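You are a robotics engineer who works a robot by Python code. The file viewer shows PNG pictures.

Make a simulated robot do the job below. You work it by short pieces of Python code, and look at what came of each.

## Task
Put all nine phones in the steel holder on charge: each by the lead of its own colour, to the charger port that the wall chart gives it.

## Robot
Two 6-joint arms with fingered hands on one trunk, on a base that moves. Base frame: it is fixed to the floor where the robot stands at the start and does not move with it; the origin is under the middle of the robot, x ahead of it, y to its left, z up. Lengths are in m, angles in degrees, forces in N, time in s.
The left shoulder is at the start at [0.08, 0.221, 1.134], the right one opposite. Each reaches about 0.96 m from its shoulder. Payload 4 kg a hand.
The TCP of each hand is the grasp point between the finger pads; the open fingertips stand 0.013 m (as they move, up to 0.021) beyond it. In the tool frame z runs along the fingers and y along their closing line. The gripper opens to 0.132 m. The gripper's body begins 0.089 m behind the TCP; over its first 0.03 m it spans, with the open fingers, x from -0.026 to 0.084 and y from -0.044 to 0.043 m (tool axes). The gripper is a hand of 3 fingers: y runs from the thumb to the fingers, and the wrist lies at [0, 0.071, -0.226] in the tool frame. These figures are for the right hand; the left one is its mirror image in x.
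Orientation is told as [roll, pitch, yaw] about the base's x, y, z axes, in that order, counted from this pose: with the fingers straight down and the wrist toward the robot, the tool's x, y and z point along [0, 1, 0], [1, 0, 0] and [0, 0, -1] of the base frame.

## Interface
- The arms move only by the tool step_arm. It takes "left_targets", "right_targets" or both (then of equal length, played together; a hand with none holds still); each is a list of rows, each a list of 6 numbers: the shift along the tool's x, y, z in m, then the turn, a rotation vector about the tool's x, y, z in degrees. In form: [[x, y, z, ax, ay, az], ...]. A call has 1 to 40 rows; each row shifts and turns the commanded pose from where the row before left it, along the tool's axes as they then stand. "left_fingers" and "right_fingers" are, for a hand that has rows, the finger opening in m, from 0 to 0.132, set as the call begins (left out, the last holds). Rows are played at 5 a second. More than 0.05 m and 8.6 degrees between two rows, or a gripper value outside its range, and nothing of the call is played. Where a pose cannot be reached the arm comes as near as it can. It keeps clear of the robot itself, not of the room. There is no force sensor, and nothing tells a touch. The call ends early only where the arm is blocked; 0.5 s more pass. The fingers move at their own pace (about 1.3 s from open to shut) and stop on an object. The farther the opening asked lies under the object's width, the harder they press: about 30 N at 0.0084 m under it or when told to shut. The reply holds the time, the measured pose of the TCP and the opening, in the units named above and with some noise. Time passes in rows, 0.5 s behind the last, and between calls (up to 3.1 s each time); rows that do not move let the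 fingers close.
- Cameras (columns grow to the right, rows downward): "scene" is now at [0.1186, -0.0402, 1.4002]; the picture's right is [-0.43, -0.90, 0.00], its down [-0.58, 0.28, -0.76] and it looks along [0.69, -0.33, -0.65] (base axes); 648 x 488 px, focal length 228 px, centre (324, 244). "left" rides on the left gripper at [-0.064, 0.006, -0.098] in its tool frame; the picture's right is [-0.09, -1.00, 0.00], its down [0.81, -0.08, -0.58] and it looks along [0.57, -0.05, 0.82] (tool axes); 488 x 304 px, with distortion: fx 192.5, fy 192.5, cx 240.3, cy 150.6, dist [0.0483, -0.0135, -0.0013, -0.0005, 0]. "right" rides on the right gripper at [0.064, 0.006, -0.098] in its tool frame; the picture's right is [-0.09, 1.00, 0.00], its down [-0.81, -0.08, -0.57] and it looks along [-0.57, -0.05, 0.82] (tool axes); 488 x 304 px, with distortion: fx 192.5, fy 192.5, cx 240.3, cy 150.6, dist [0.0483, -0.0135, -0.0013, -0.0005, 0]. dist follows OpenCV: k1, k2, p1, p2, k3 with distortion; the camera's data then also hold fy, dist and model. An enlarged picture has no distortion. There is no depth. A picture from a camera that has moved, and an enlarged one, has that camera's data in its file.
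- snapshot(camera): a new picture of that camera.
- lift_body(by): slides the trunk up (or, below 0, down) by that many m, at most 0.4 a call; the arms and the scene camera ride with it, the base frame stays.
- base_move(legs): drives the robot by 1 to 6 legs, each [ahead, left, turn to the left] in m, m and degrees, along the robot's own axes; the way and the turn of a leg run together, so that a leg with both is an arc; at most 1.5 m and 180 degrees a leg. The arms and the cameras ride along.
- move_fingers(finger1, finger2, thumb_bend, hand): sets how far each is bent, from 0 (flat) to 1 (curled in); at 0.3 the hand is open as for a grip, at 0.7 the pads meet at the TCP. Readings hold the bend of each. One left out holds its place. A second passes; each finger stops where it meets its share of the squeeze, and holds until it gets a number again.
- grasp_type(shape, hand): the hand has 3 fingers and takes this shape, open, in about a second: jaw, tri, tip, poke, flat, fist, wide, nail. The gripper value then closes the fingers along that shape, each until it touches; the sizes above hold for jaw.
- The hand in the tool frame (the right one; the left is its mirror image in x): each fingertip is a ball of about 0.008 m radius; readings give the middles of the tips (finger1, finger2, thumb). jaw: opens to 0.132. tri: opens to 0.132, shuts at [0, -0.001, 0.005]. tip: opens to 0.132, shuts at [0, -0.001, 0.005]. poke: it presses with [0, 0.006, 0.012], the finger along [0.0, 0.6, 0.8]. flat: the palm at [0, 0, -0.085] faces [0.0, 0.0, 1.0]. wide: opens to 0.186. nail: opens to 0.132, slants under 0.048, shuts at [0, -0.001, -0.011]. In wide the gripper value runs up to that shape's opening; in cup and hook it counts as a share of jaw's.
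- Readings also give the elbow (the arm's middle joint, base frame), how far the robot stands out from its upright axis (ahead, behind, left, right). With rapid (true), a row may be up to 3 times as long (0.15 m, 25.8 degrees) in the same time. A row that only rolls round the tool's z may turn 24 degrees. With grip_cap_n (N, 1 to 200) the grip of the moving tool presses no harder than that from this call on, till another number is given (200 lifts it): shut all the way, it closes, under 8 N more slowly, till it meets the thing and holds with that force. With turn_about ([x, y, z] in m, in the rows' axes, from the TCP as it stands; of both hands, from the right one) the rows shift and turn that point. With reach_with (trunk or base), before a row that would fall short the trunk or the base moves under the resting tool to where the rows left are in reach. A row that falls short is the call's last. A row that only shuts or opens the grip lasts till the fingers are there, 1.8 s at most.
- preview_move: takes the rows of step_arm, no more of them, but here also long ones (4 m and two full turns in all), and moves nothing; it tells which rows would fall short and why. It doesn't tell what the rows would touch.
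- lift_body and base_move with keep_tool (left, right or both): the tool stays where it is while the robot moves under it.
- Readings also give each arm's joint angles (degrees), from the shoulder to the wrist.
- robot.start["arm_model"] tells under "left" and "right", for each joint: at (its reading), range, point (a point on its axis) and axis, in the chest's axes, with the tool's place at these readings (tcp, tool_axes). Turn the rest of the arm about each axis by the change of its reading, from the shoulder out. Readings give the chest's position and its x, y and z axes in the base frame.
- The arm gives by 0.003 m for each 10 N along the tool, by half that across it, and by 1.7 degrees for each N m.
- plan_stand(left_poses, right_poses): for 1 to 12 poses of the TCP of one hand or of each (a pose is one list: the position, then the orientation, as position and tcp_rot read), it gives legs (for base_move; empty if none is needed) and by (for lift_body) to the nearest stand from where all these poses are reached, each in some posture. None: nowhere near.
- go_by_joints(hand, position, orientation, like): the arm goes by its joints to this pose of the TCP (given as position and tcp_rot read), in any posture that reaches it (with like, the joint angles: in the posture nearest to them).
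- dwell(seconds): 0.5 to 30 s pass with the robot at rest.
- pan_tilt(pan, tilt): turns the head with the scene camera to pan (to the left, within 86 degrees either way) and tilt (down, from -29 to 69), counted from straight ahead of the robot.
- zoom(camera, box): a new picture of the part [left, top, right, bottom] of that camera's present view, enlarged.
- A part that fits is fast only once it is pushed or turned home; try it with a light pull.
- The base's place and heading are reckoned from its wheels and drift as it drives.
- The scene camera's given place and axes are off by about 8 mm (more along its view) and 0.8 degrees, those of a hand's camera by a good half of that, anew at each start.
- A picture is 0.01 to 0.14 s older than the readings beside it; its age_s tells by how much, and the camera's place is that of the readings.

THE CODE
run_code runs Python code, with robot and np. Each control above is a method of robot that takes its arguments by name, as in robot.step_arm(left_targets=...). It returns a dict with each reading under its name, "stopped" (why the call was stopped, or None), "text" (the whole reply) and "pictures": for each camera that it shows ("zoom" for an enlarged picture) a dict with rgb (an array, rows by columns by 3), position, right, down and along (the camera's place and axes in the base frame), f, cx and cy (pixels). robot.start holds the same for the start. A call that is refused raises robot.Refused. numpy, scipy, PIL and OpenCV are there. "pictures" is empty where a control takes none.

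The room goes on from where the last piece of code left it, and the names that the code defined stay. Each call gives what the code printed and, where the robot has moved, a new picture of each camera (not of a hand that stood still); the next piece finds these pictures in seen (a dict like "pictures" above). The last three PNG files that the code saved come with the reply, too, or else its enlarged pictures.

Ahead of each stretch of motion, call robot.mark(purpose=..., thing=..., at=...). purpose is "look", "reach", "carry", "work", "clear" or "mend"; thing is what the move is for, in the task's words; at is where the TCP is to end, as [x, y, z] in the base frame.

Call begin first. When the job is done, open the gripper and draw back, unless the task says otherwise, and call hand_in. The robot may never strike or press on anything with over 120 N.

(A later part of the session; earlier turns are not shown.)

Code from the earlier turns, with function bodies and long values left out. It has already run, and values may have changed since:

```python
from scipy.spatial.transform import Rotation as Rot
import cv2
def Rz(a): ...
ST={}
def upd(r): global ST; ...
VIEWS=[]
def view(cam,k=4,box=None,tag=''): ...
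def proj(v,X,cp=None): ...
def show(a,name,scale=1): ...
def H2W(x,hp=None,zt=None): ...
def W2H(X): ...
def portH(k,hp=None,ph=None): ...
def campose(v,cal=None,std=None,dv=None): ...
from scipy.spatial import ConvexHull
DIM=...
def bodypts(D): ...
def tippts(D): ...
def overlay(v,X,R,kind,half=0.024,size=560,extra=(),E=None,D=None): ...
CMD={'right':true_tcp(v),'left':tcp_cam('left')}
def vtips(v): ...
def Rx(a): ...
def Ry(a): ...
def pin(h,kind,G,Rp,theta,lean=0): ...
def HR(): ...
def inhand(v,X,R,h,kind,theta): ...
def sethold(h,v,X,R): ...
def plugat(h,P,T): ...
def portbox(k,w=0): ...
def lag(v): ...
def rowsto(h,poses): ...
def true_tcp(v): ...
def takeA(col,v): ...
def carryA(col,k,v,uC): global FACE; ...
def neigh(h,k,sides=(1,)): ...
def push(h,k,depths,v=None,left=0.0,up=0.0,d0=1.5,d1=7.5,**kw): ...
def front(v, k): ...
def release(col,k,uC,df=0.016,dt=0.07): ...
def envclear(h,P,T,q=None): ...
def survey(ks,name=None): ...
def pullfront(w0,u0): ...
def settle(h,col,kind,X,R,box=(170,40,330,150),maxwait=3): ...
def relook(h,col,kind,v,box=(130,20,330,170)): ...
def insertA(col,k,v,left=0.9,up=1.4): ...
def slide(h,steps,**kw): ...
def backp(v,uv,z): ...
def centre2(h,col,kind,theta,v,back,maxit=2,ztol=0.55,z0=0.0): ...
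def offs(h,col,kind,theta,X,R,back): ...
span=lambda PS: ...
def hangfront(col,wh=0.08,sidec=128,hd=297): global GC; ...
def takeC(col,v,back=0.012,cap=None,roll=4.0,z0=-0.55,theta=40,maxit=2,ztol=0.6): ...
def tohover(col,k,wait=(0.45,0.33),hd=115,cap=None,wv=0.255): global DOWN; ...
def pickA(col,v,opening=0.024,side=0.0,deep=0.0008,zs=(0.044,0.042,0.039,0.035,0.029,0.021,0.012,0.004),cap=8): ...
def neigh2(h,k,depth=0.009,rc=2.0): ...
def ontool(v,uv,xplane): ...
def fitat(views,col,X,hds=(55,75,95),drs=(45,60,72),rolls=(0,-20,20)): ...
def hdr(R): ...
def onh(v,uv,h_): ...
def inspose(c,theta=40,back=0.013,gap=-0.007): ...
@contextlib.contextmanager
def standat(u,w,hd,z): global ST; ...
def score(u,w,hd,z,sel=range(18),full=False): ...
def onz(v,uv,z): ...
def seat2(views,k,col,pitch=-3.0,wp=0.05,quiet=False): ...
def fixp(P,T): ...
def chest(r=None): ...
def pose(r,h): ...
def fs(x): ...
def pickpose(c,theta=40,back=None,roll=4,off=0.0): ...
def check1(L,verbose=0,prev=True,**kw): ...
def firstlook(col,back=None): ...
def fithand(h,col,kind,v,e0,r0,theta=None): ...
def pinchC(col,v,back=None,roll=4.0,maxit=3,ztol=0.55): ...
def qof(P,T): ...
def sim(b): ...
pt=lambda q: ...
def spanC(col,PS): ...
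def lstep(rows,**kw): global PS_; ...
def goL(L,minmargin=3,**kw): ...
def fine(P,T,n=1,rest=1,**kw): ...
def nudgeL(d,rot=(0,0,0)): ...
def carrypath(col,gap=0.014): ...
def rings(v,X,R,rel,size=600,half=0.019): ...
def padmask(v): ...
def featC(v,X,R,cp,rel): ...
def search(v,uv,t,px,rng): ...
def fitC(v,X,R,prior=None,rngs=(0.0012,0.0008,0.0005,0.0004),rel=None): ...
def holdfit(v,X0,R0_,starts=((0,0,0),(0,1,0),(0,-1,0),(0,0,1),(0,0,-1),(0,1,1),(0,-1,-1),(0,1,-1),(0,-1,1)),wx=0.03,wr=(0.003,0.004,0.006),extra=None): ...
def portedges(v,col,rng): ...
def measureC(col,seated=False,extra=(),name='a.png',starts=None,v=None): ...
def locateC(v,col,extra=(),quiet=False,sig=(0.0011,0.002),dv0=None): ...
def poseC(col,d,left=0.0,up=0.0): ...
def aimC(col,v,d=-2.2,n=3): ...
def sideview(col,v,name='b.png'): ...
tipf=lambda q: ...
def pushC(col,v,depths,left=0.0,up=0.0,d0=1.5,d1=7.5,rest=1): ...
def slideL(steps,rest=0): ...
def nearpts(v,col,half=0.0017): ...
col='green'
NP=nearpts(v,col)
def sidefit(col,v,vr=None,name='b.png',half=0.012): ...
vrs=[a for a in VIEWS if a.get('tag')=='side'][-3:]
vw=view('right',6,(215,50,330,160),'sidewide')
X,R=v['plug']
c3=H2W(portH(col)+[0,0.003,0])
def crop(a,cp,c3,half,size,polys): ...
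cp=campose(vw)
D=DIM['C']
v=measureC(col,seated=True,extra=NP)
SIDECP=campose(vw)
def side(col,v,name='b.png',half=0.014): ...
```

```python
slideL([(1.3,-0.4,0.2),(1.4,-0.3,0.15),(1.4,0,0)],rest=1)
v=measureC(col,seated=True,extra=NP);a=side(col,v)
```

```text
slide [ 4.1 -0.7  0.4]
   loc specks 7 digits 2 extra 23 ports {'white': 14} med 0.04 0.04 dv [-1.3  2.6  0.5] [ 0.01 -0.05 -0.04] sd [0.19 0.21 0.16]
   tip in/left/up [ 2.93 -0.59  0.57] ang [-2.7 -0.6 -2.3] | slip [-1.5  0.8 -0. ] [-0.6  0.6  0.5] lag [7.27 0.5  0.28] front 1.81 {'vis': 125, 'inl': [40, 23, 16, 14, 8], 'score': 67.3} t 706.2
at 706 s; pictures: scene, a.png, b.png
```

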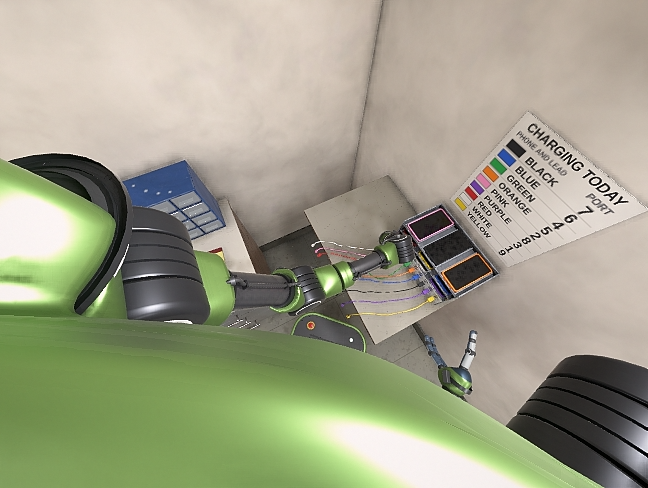

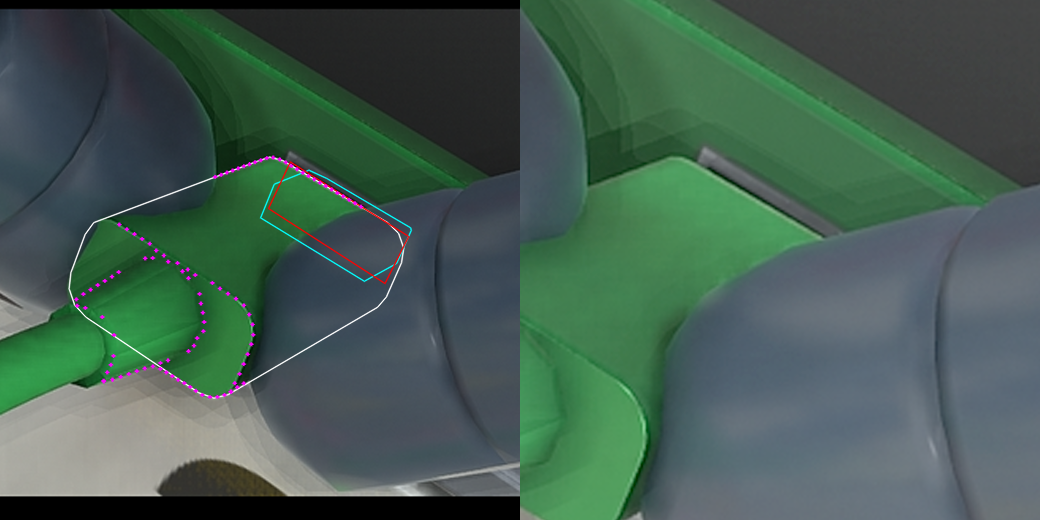

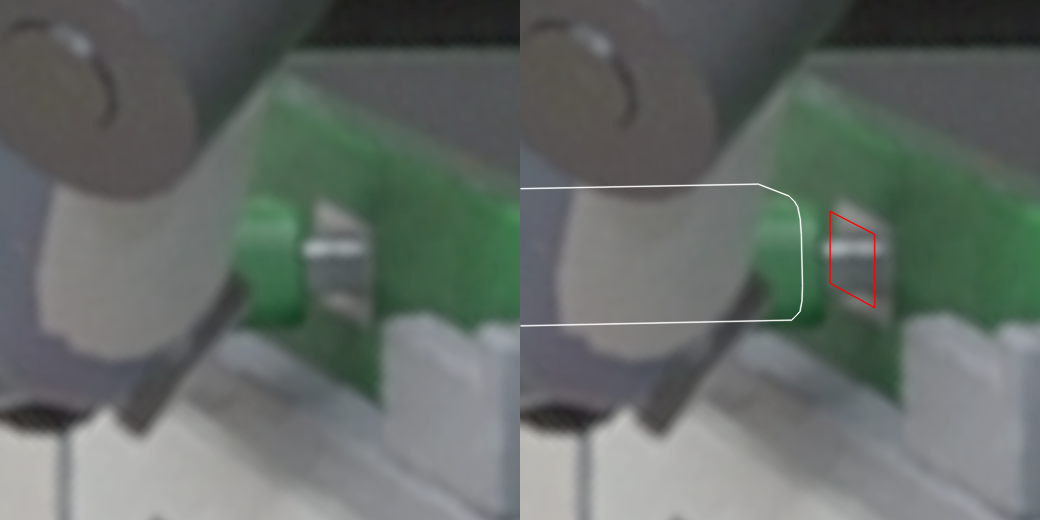

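```python
def turnL(col,rot,shift=(0,0,0),n=2,rest=1,depth=2.0):
    """turn the commanded pose (port axes, deg) about the port's mouth as the command sees it, and shift it (mm)"""
    Rp=HR()@Rz(-90);P,T=CMD['left'];X,R=plugat('left',P,T);pv=X+R[:,0]*(0.007-depth/1000);ps=[]
    for i in range(n):
        f=(i+1)/n;Q=Rp@Rot.from_rotvec(np.radians(rot)*f).as_matrix()@Rp.T;ps.append((pv+Q@(P-pv)+Rp@np.array(shift)*f/1000,Q@T))
    rows,_=rowsto('left',ps);lstep(rows+[[0]*6]*rest)
turnL(col,(2.5,0,2.5),n=3,rest=2)
v=measureC(col,seated=True,extra=NP);a=side(col,v);print(ST['left_bend'],ST['left_gripper_width'],((vtips(v)-v['plug'][0])@v['plug'][1]*1000).round(1)[[0,2]].tolist())
```

```text
loc specks 7 digits 2 extra 23 ports {} med 0.05 None dv [-0.3  2.  -0.1] [-0.01 -0.07  0.04] sd [0.21 0.21 0.2 ]
   tip in/left/up [ 2.64 -0.73  0.74] ang [-1.8 -1.8 -0.7] | slip [-2.   0.1  0.5] [-1.8 -1.  -1. ] lag [5.57 0.77 0.76] front 1.72 {'vis': 130, 'inl': [40, 24, 9, 9, 7], 'score': 64.3} t 707.4
[0.7, 1.0, 0.7] 0.008 [[-9.0, -10.0, -0.3], [-9.1, 12.7, -0.0]]
at 707 s; pictures: scene, a.png, b.png
```

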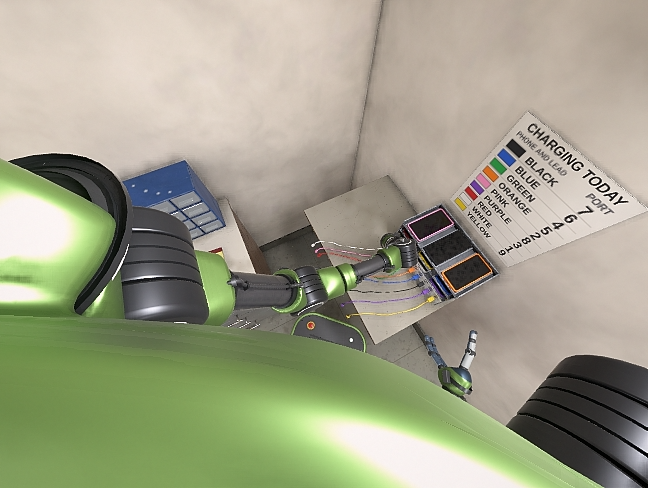

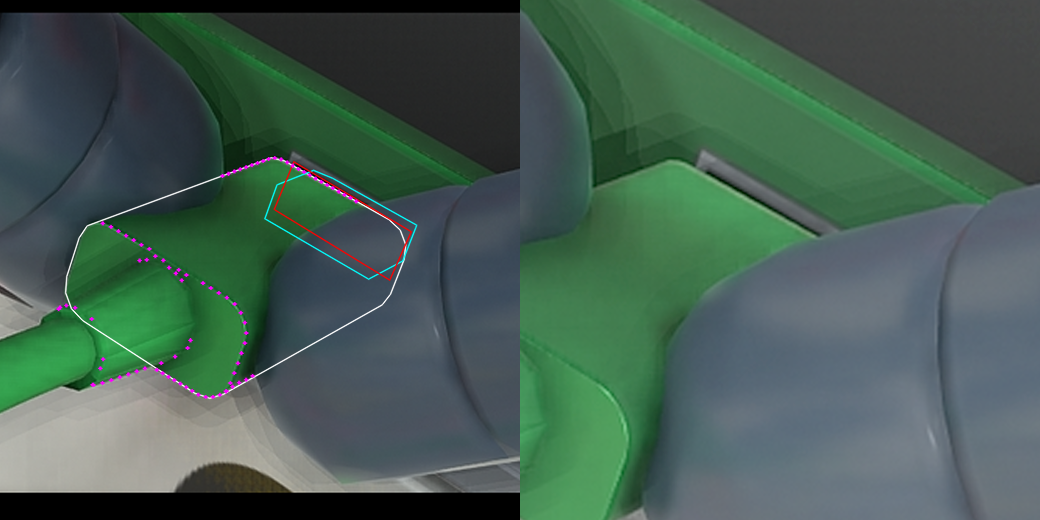

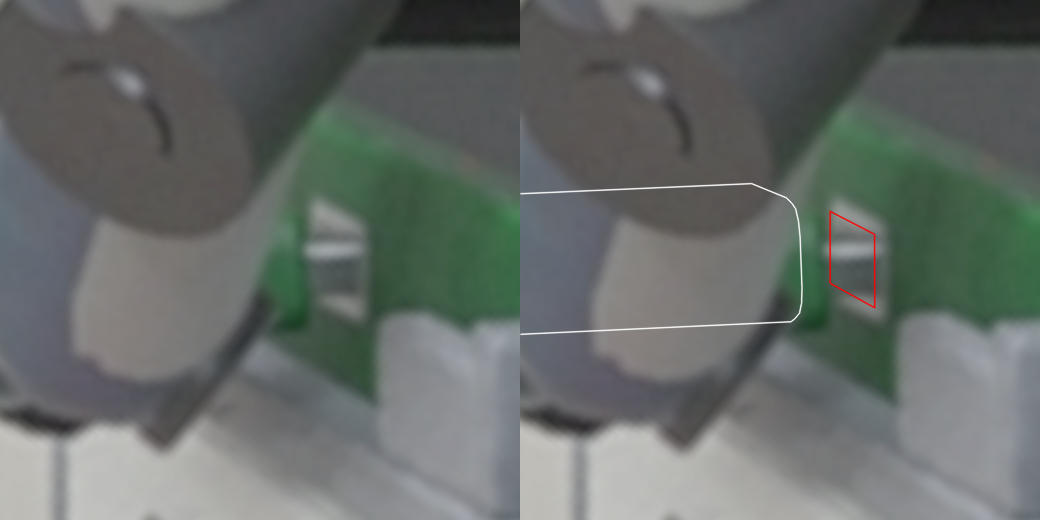

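```python
robot.mark(purpose='mend',thing='green lead, phone-end plug gripped anew and firmer',at=CMD['left'][0].round(3).tolist())
slideL([(-2.0,0.2,-0.3),(-2.0,0.1,-0.3),(-1.5,0,-0.1)])
upd(robot.move_fingers(finger1=0.65,thumb_bend=0.66,hand='left'));print(ST['left_bend'])
v=measureC(col,seated=True,extra=NP,starts=((0,0,0),(0,1,0),(0,-1,0),(0,0,1),(0,0,-1),(0,2,0),(0,-2,0)));a=side(col,v)
print([z.round(1) for z in inhand(v,*v['plug'],'left','C',40)])
```

```text
slide [-5.5  0.3 -0.7]
[0.65, 1.0, 0.65]
   loc specks 6 digits 2 extra 22 ports {} med 0.05 None dv [-0.7  1.   1. ] [ 0.07 -0.11 -0.05] sd [0.23 0.23 0.21]
   tip in/left/up [ 3.21 -0.63  0.63] ang [-1.5 -3.2 -0.4] | slip [ 0.5 -0.5  0.8] [ 0.4 -1.1  0.2] lag [-0.04  0.56  1.17] front 1.7 {'vis': 174, 'inl': [93, 22, 11, 11, 8], 'score': 116.0} t 709.5
[array([ 8.7, -1.9,  1.8]), array([-2.8, -3.3, -5.3])]
at 710 s; pictures: scene, left, a.png, b.png
```

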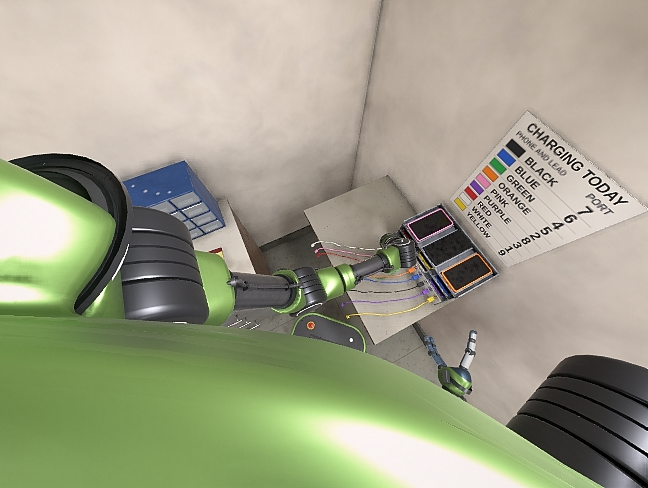

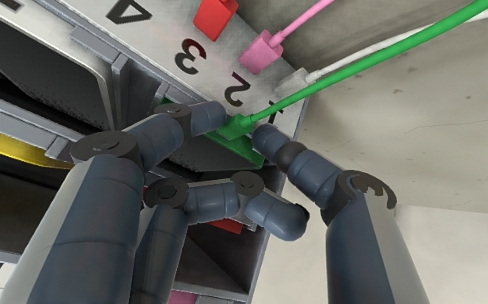

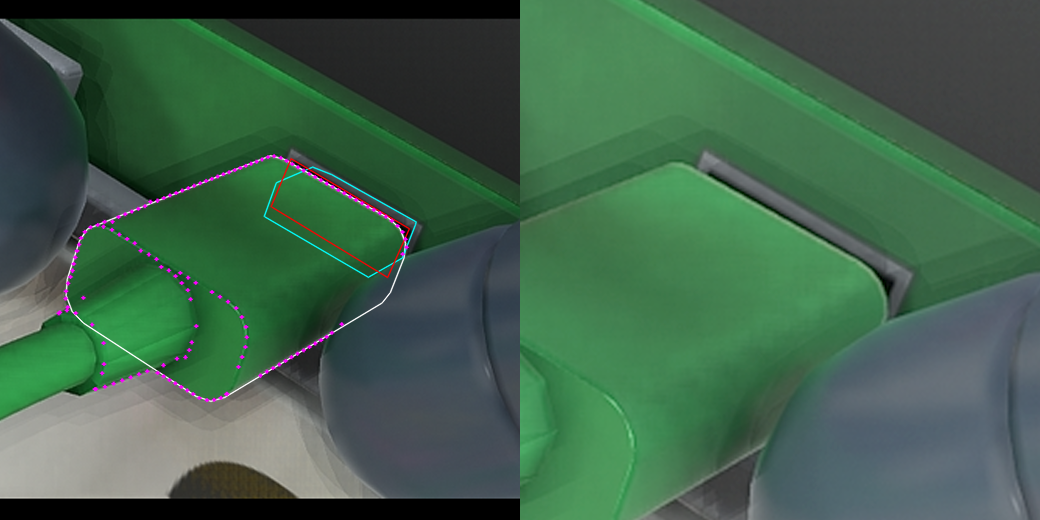

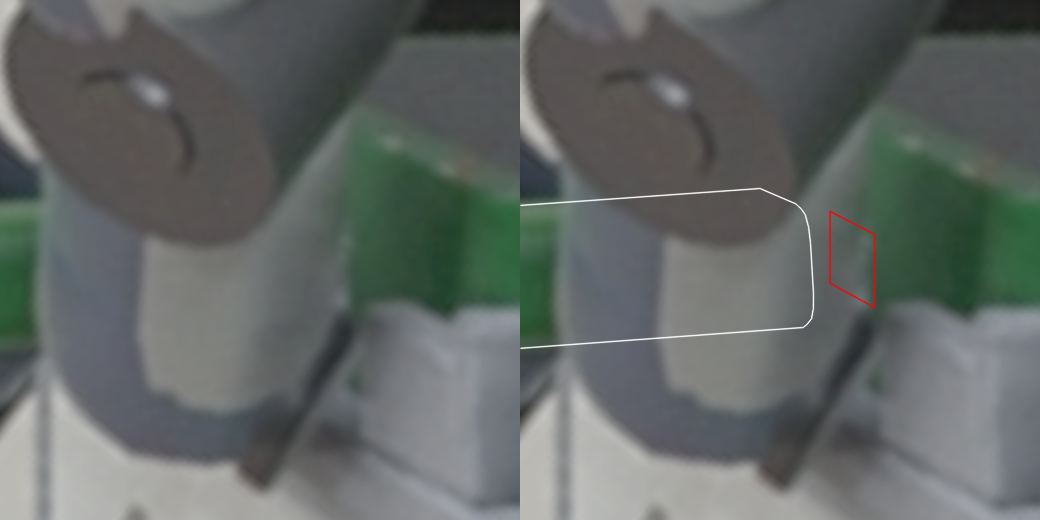

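```python
X,R=v['plug'];CMD['left']=true_tcp(v);Rp=HR()@Rz(-90)
fine(*pin('left','C',X-R[:,0]*0.0148+R[:,2]*0.0004,Rp@Rx(2),40),n=2)
v=measureC(col,seated=True,extra=NP,v=None,starts=((0,0,0),),name=None) if False else None
v=view('left',4,[28,0,428,290],'left green phone');locateC(v,col,NP);sethold('left',v,X,R);v=measureC(col,seated=True,extra=NP,v=v)
print([z.round(1) for z in inhand(v,*v['plug'],'left','C',40)]);a=side(col,v,half=0.02)
vz=view('scene',8,(390,225,440,270),'ports');show(vz['rgb'],'c.png',1.5)
```

```text
loc specks 9 digits 3 extra 22 ports {'white': 21} med 0.04 0.03 dv [0.8 1.3 0.3] [ 0.07 -0.04 -0.03] sd [0.18 0.21 0.15]
   loc specks 9 digits 3 extra 22 ports {'white': 21} med 0.04 0.03 dv [0.8 1.3 0.3] [ 0.07 -0.04 -0.03] sd [0.18 0.21 0.15]
   tip in/left/up [ 3.21 -0.53  0.69] ang [-1.4 -3.3 -0.7] | slip [-0.   0.1  0.1] [ 0.1 -0.1 -0.3] lag [-0.3  -0.15 -1.07] front 1.8 {'vis': 179, 'inl': [96, 22, 16, 15, 9], 'score': 123.0} t 710.4
[array([14.5, -0.1, -0.6]), array([-3.1, -3.3, -0.8])]
at 710 s; pictures: scene, left, a.png, b.png, c.png
```

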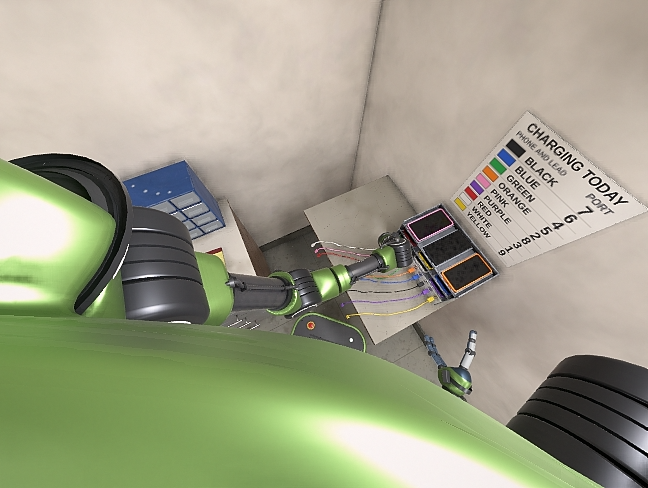

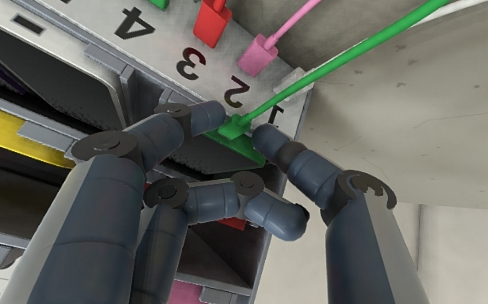

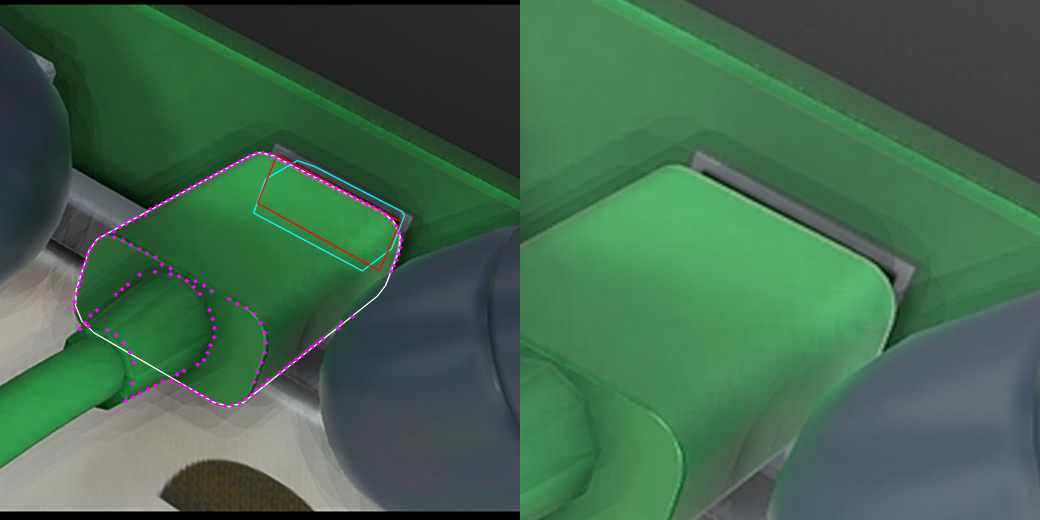

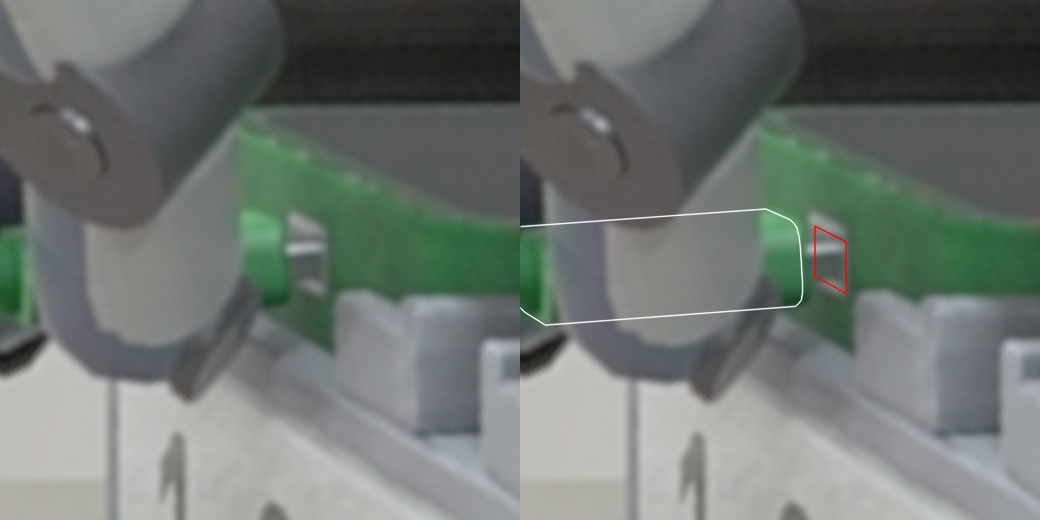

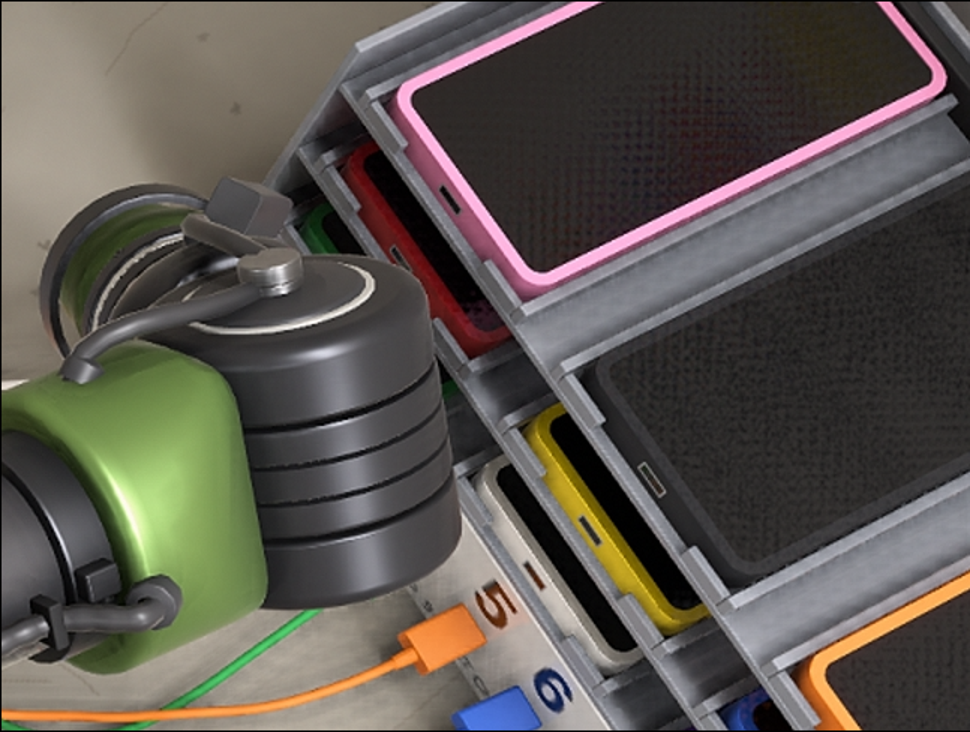

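```python
def state(col,v):
    X,R=v['plug'];print('   bend',ST['left_bend'],'open',ST['left_gripper_width'],'in hand',[z.round(1) for z in inhand(v,X,R,'left','C',40)],'balls',((vtips(v)-X)@R*1000).round(1)[[0,2]].tolist())
lstep([[0]*6],grip_cap_n=12)
upd(robot.move_fingers(finger1=0.85,thumb_bend=0.85,hand='left'))
v=measureC(col,seated=True,extra=NP,starts=((0,0,0),(0,1,0),(0,-1,0),(0,0,1),(0,0,-1),(0,-2,0.5)),name=None);state(col,v)
T=CMD['left'][1]
lstep([[0,-0.0012,0,0,0,0],[0,-0.0012,0,0,0,0],[0]*6,[0]*6],grip_cap_n=45)
v=measureC(col,seated=True,extra=NP,starts=((0,0,0),(0,1,0),(0,-1,0),(0,-2,0.7),(0,-3,1),(0,-2,0)));state(col,v);a=side(col,v)
```

```text
loc specks 9 digits 4 extra 23 ports {'white': 22} med 0.05 0.04 dv [1.  1.2 0.1] [ 0.06 -0.1  -0.01] sd [0.18 0.21 0.15]
   tip in/left/up [ 3.24 -4.51  0.84] ang [-7.  -2.5 -6.6] | slip [ 0.5 -3.4 -0.1] [-5.8  0.8 -5.7] lag [ 0.05 -0.33 -1.3 ] front 2.04 {'vis': 120, 'inl': [36, 14, 6, 3, 5], 'score': 39.0} t 712.4
   bend [0.66, 1.0, 0.84] open 0.0071 in hand [array([14.9, -3.6, -0.5]), array([-8.8, -2.7, -6.7])] balls [[-11.6, -12.8, -0.7], [-17.1, 6.5, 9.9]]
   loc specks 11 digits 3 extra 22 ports {'white': 15} med 0.04 0.05 dv [-0.4  1.8  0.6] [ 0.05 -0.02 -0.08] sd [0.18 0.19 0.15]
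   tip in/left/up [-0.63 -5.24  2.76] ang [-6.2 -2.6 -7.8] | slip [-1.7 -3.6  2.1] [ 0.7 -0.2 -1.3] lag [ 0.84 -0.76 -1.51] front 2.55 {'vis': 150, 'inl': [29, 11, 1, 10, 0], 'score': 33.5} t 713.2
   bend [0.6, 0.99, 0.81] open 0.0092 in hand [array([12.8, -6.6,  2. ]), array([-8. , -3. , -7.9])] balls [[-5.0, -14.8, -2.5], [-12.6, 4.8, 8.8]]
at 713 s; pictures: scene, left, a.png, b.png
```

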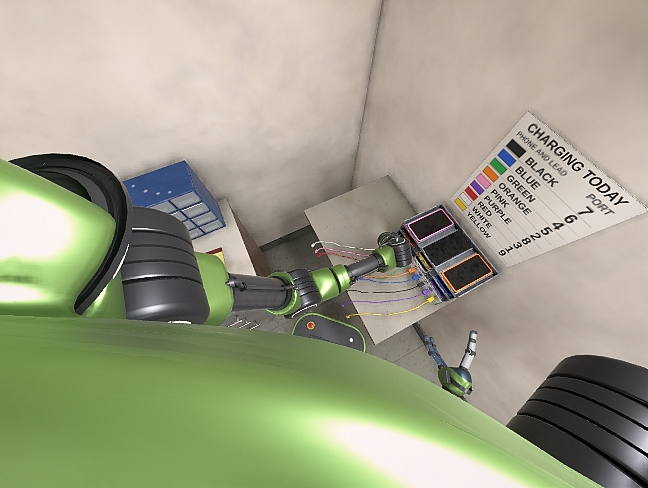

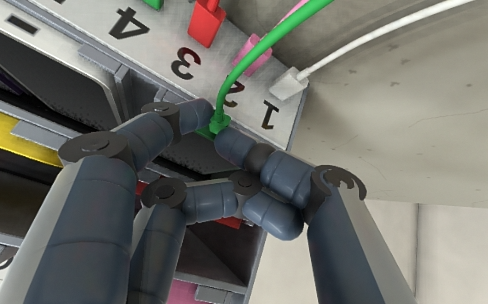

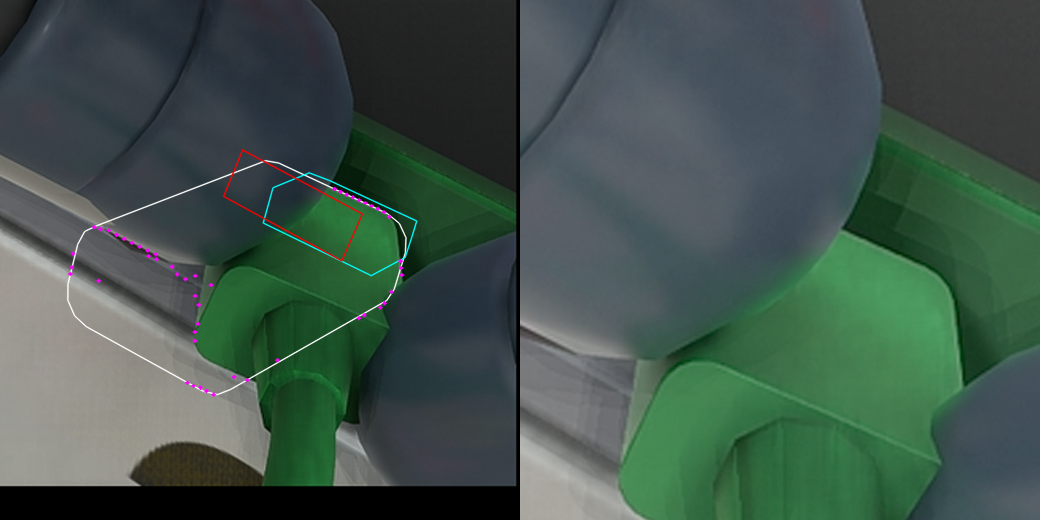

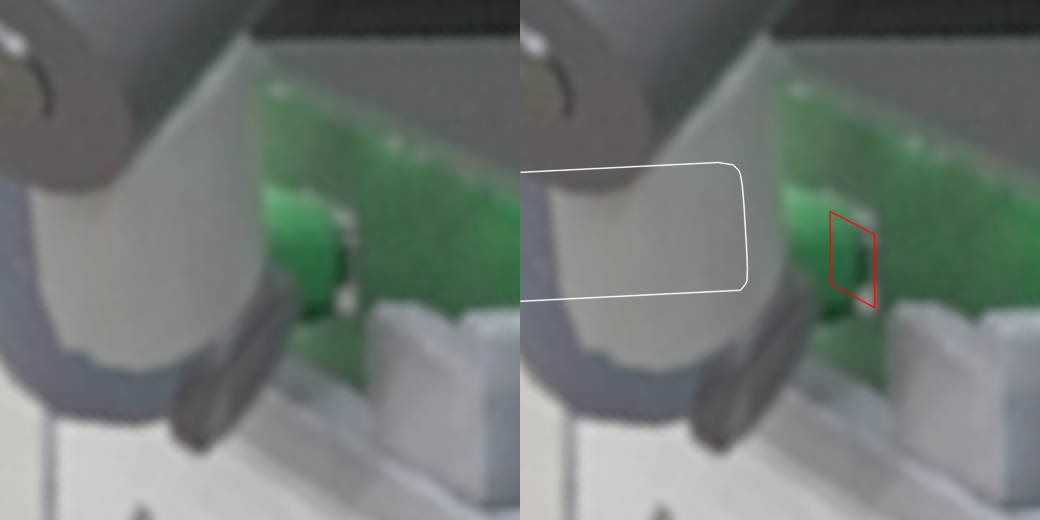

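```python
import inspect
v=view('left',4,[28,0,428,290],'green crooked')
print(v.keys())
print({k:ST[k] for k in ST if k not in ('text','pictures')})
```

```text
dict_keys(['position', 'right', 'down', 'along', 'rgb', 'f', 'cx', 'cy', 'cam', 'stand', 'tag', 'st', 'id'])
{'stopped': None, 't': 713.2, 'left_position': [0.7596, -0.3957, 0.9448], 'left_tcp_rot': [36.8, -16.5, -162.3], 'left_gripper_width': 0.0092, 'left_shape': 'fingers', 'left_bend': [0.6, 0.99, 0.81], 'left_fingertips': [[-0.0117, 0.0233, 0.0066], [0.012, -0.0197, -0.0423], [0.0, 0.0049, -0.0029]], 'left_joint angles': [-45.8, 15.3, 0.0, 66.5, -39.0, -69.6, -37.9], 'left_elbow': [0.7369, 0.0633, 1.225], 'right_position': [0.4065, -0.285, 1.0147], 'right_tcp_rot': [-65.7, 56.6, 67.6], 'right_gripper_width': 0.1319, 'right_shape': 'jaw', 'right_bend': [0.3, 0.3, 0.27], 'right_fingertips': [[0.0123, 0.0739, 0.0049], [-0.0123, 0.0741, 0.005], [-0.0001, -0.0747, 0.0044]], 'right_joint angles': [-55.2, -54.1, 0.0, 82.5, -118.5, -99.2, 5.8], 'right_elbow': [0.133, -0.1082, 1.3263], "left joints allow a turn about the tool's z of": [90.0, -240.0], 'trunk travel left (down, up)': [-0.829, 0.011], 'robot x, y, heading': [0.5306, 0.1177, -50.5], 'stands out': [0.551, 0.29, 0.321, 0.536], 'chest position': [0.5311, 0.1158, 1.5775], 'chest axes': [[0.6383, -0.7698, -0.0007], [0.7698, 0.6383, 0.0008], [-0.0002, -0.0011, 1.0]], 'head pan, tilt': [19.9, 66.0]}
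at 713 s; pictures: 3105_zoom.png, 3106_zoom.png, 3107_zoom.png
```

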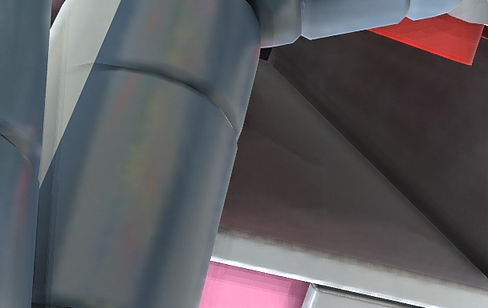

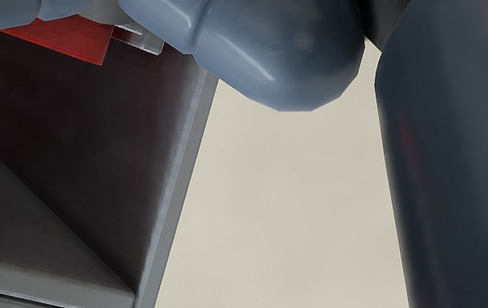

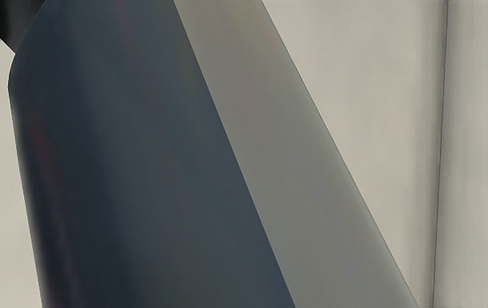

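```python
show(v['rgb'],'a.png',1) if False else None
from PIL import Image
Image.fromarray(v['rgb']).save('a.png')
v6=view('left',6,[197,103,278,154],'close')
Image.fromarray(v6['rgb']).resize((976,608),Image.LANCZOS).save('b.png')
c3=H2W(portH('green')+[0,0.004,0]);d=(c3-SIDECP[0])@SIDECP[1];c=np.array([240.3,150.6])+192.5*d[:2]/d[2]
a=view('right',6,(c[0]-40,c[1]-25,c[0]+40,c[1]+25),'side')
Image.fromarray(a['rgb']).resize((976,608),Image.LANCZOS).save('c.png')
```

```text
at 713 s; pictures: a.png, b.png, c.png
```

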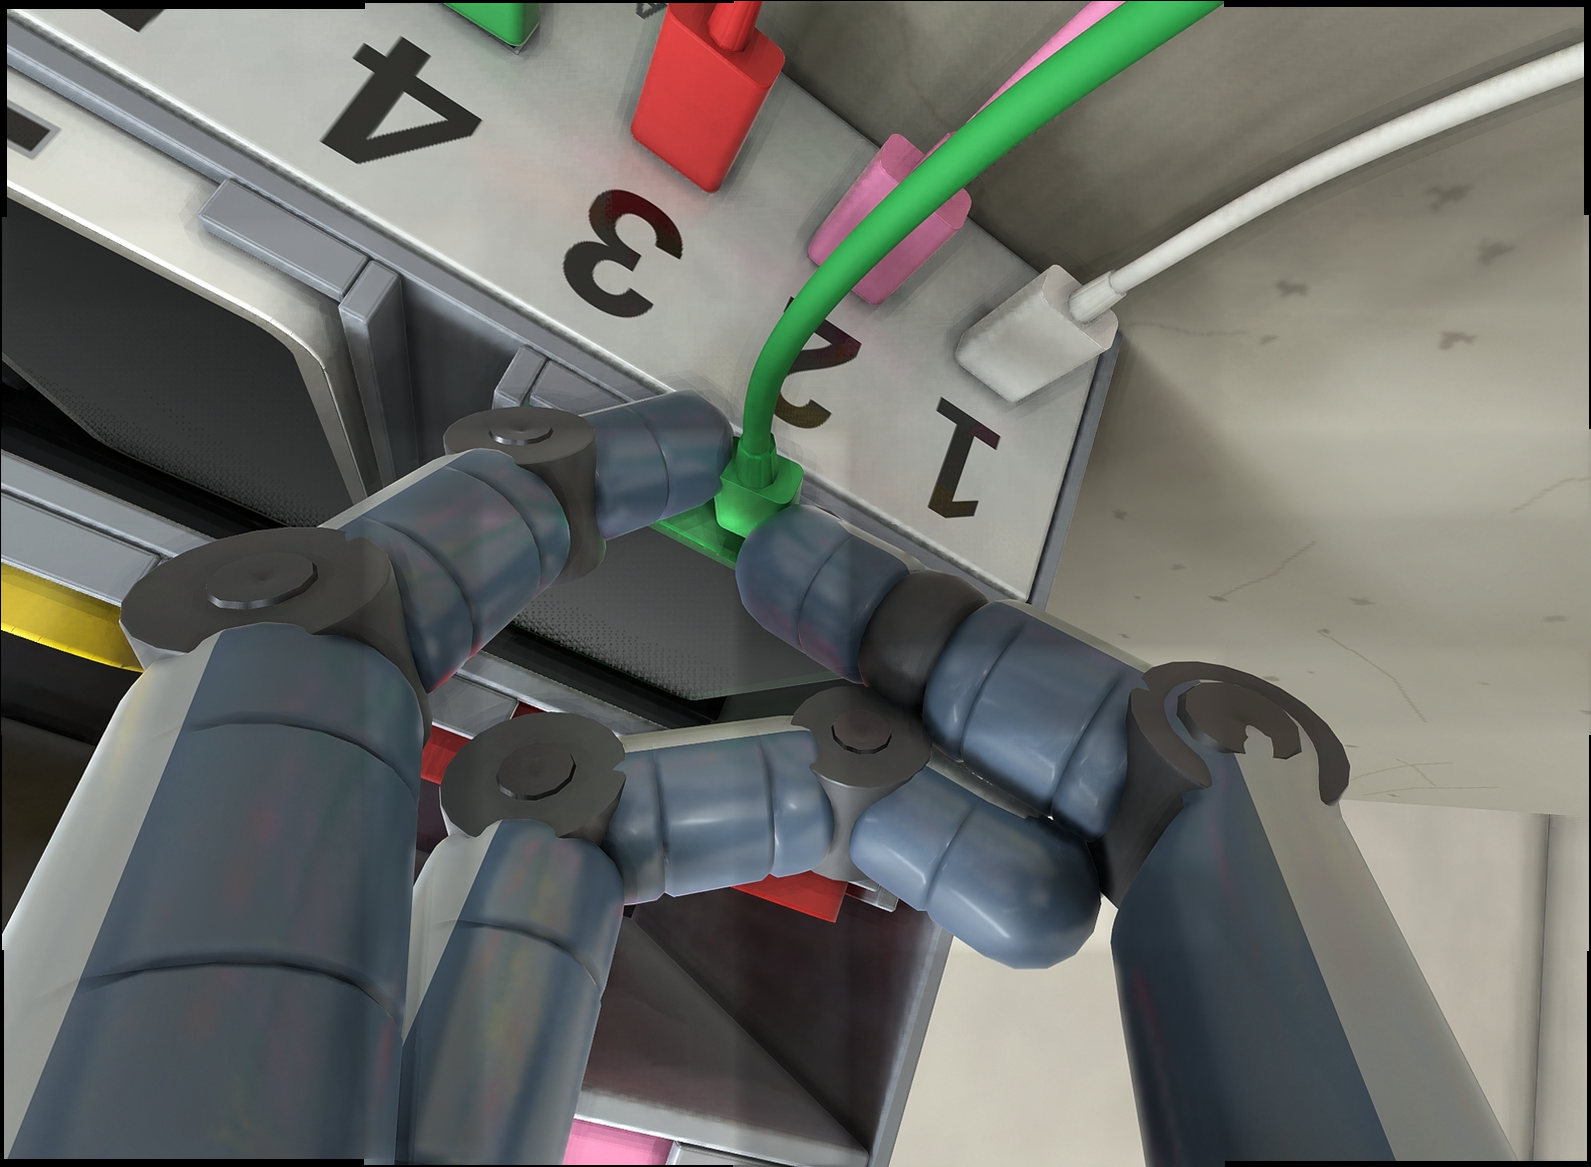

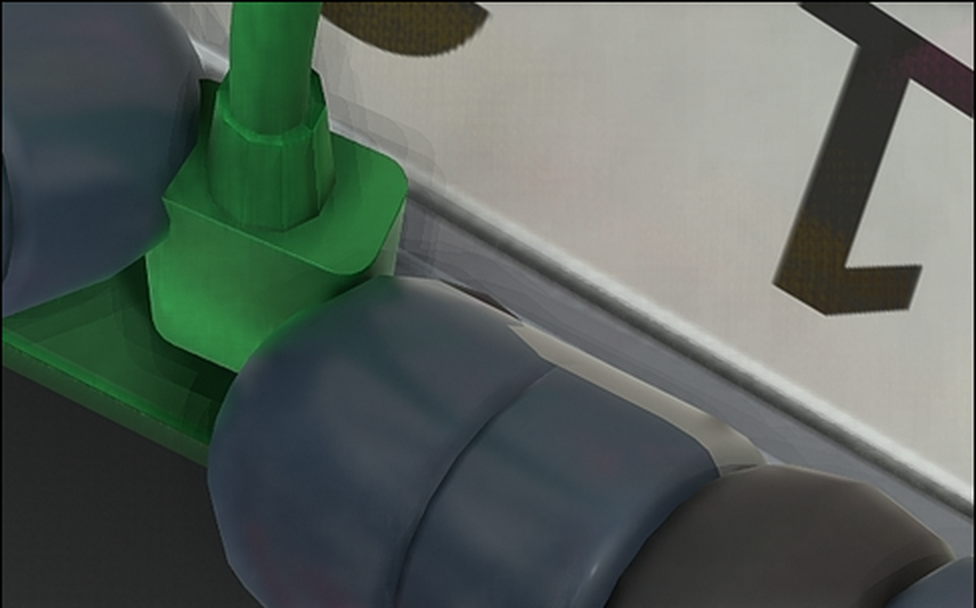

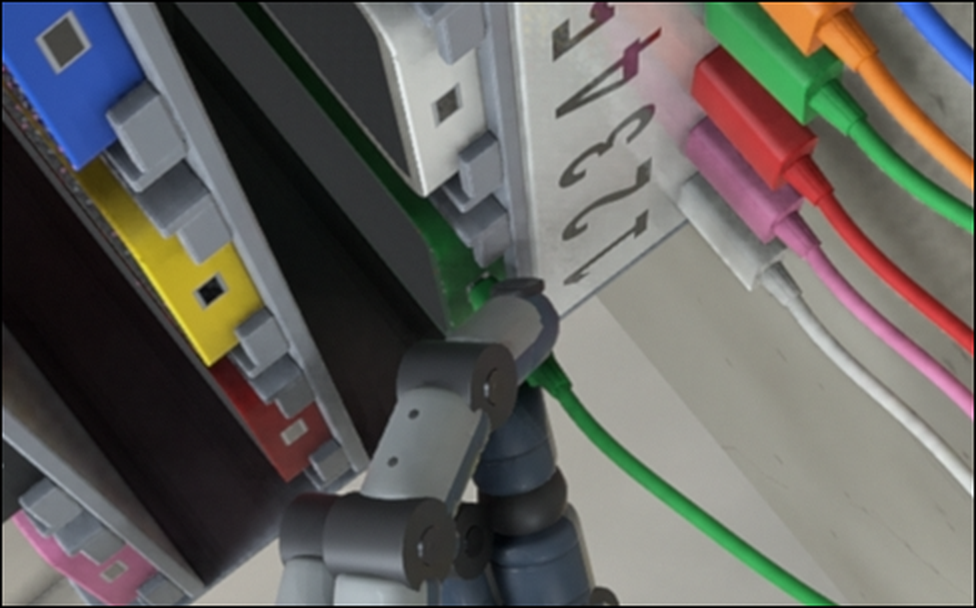

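```python
P,T=locateC(v,'green',NP)
v6['dv']=v['dv'];v['v6']=v6
Rp=HR()@Rz(-90);O=H2W(portH('green'))
res=[]
for yaw in (0,8,16,24,32):
  for pit in (-12,-4,4,12):
    for rol in (-12,0,12):
      for dx in (-3,-1):
        R=Rp@Rz(yaw)@Ry(pit)@Rx(rol);X=O+R@[dx/1000,0,0]
        try:
            X2,R2,info=fitC(v6,X,R,rngs=(0.002,0.0012,0.0008,0.0005))
            res.append((info['score'],X2,R2,info,v6['E']))
        except Exception as e: pass
res.sort(key=lambda a:-a[0])
for s,X,R,info,E in res[:8]:
    print(s,(Rp.T@(X-O)*1000).round(2),np.degrees(Rot.from_matrix(Rp.T@R).as_rotvec()).round(1),info)
s,X,R,info,E=res[0]
show(np.hstack([overlay(v6,X,R,'C',half=0.02,size=700,E=E,extra=[portbox('green')]),overlay(v6,*res[3][1:3],'C',half=0.02,size=700,E=res[3][4],extra=[portbox('green')])]),'a.png')
print('balls in port axes',((vtips(v)-O)@Rp*1000).round(1))
print('cam',((campose(v)[0]-O)@Rp*1000).round(1))
print(lag(v))
```

```text
loc specks 11 digits 3 extra 22 ports {'white': 15} med 0.04 0.06 dv [-0.4  1.8  0.6] [ 0.05 -0.01 -0.08] sd [0.18 0.19 0.15]
70.5 [-4.79 -2.39  1.13] [ 3.   3.1 20.7] {'vis': 117, 'inl': [43, 16, 16, 13, 8], 'score': 70.5}
69.8 [-4.78 -2.39  1.12] [ 3.   3.1 20.7] {'vis': 117, 'inl': [42, 18, 17, 12, 9], 'score': 69.8}
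69.5 [-4.78 -2.39  1.12] [ 3.   3.1 20.7] {'vis': 117, 'inl': [43, 16, 16, 13, 8], 'score': 69.5}
69.5 [-4.77 -2.39  1.12] [ 3.   3.1 20.7] {'vis': 117, 'inl': [43, 16, 16, 13, 8], 'score': 69.5}
69.4 [-4.78 -2.39  1.12] [ 3.   3.1 20.7] {'vis': 117, 'inl': [43, 16, 16, 13, 8], 'score': 69.4}
69.4 [-4.78 -2.39  1.12] [ 3.   3.1 20.7] {'vis': 117, 'inl': [43, 16, 16, 13, 8], 'score': 69.4}
69.4 [-4.78 -2.39  1.12] [ 3.   3.1 20.7] {'vis': 117, 'inl': [43, 16, 16, 13, 8], 'score': 69.4}
69.2 [-4.79 -2.4   1.13] [ 3.   3.1 20.7] {'vis': 117, 'inl': [43, 16, 16, 13, 8], 'score': 69.2}
balls in port axes [[-14.5 -18.4   1.2]
 [-46.1  29.4  40.1]
 [-19.7   3.1   9.9]]
cam [-117.5  -28.2   46.8]
[ 0.84 -0.76 -1.51]
at 713 s; pictures: a.png
```

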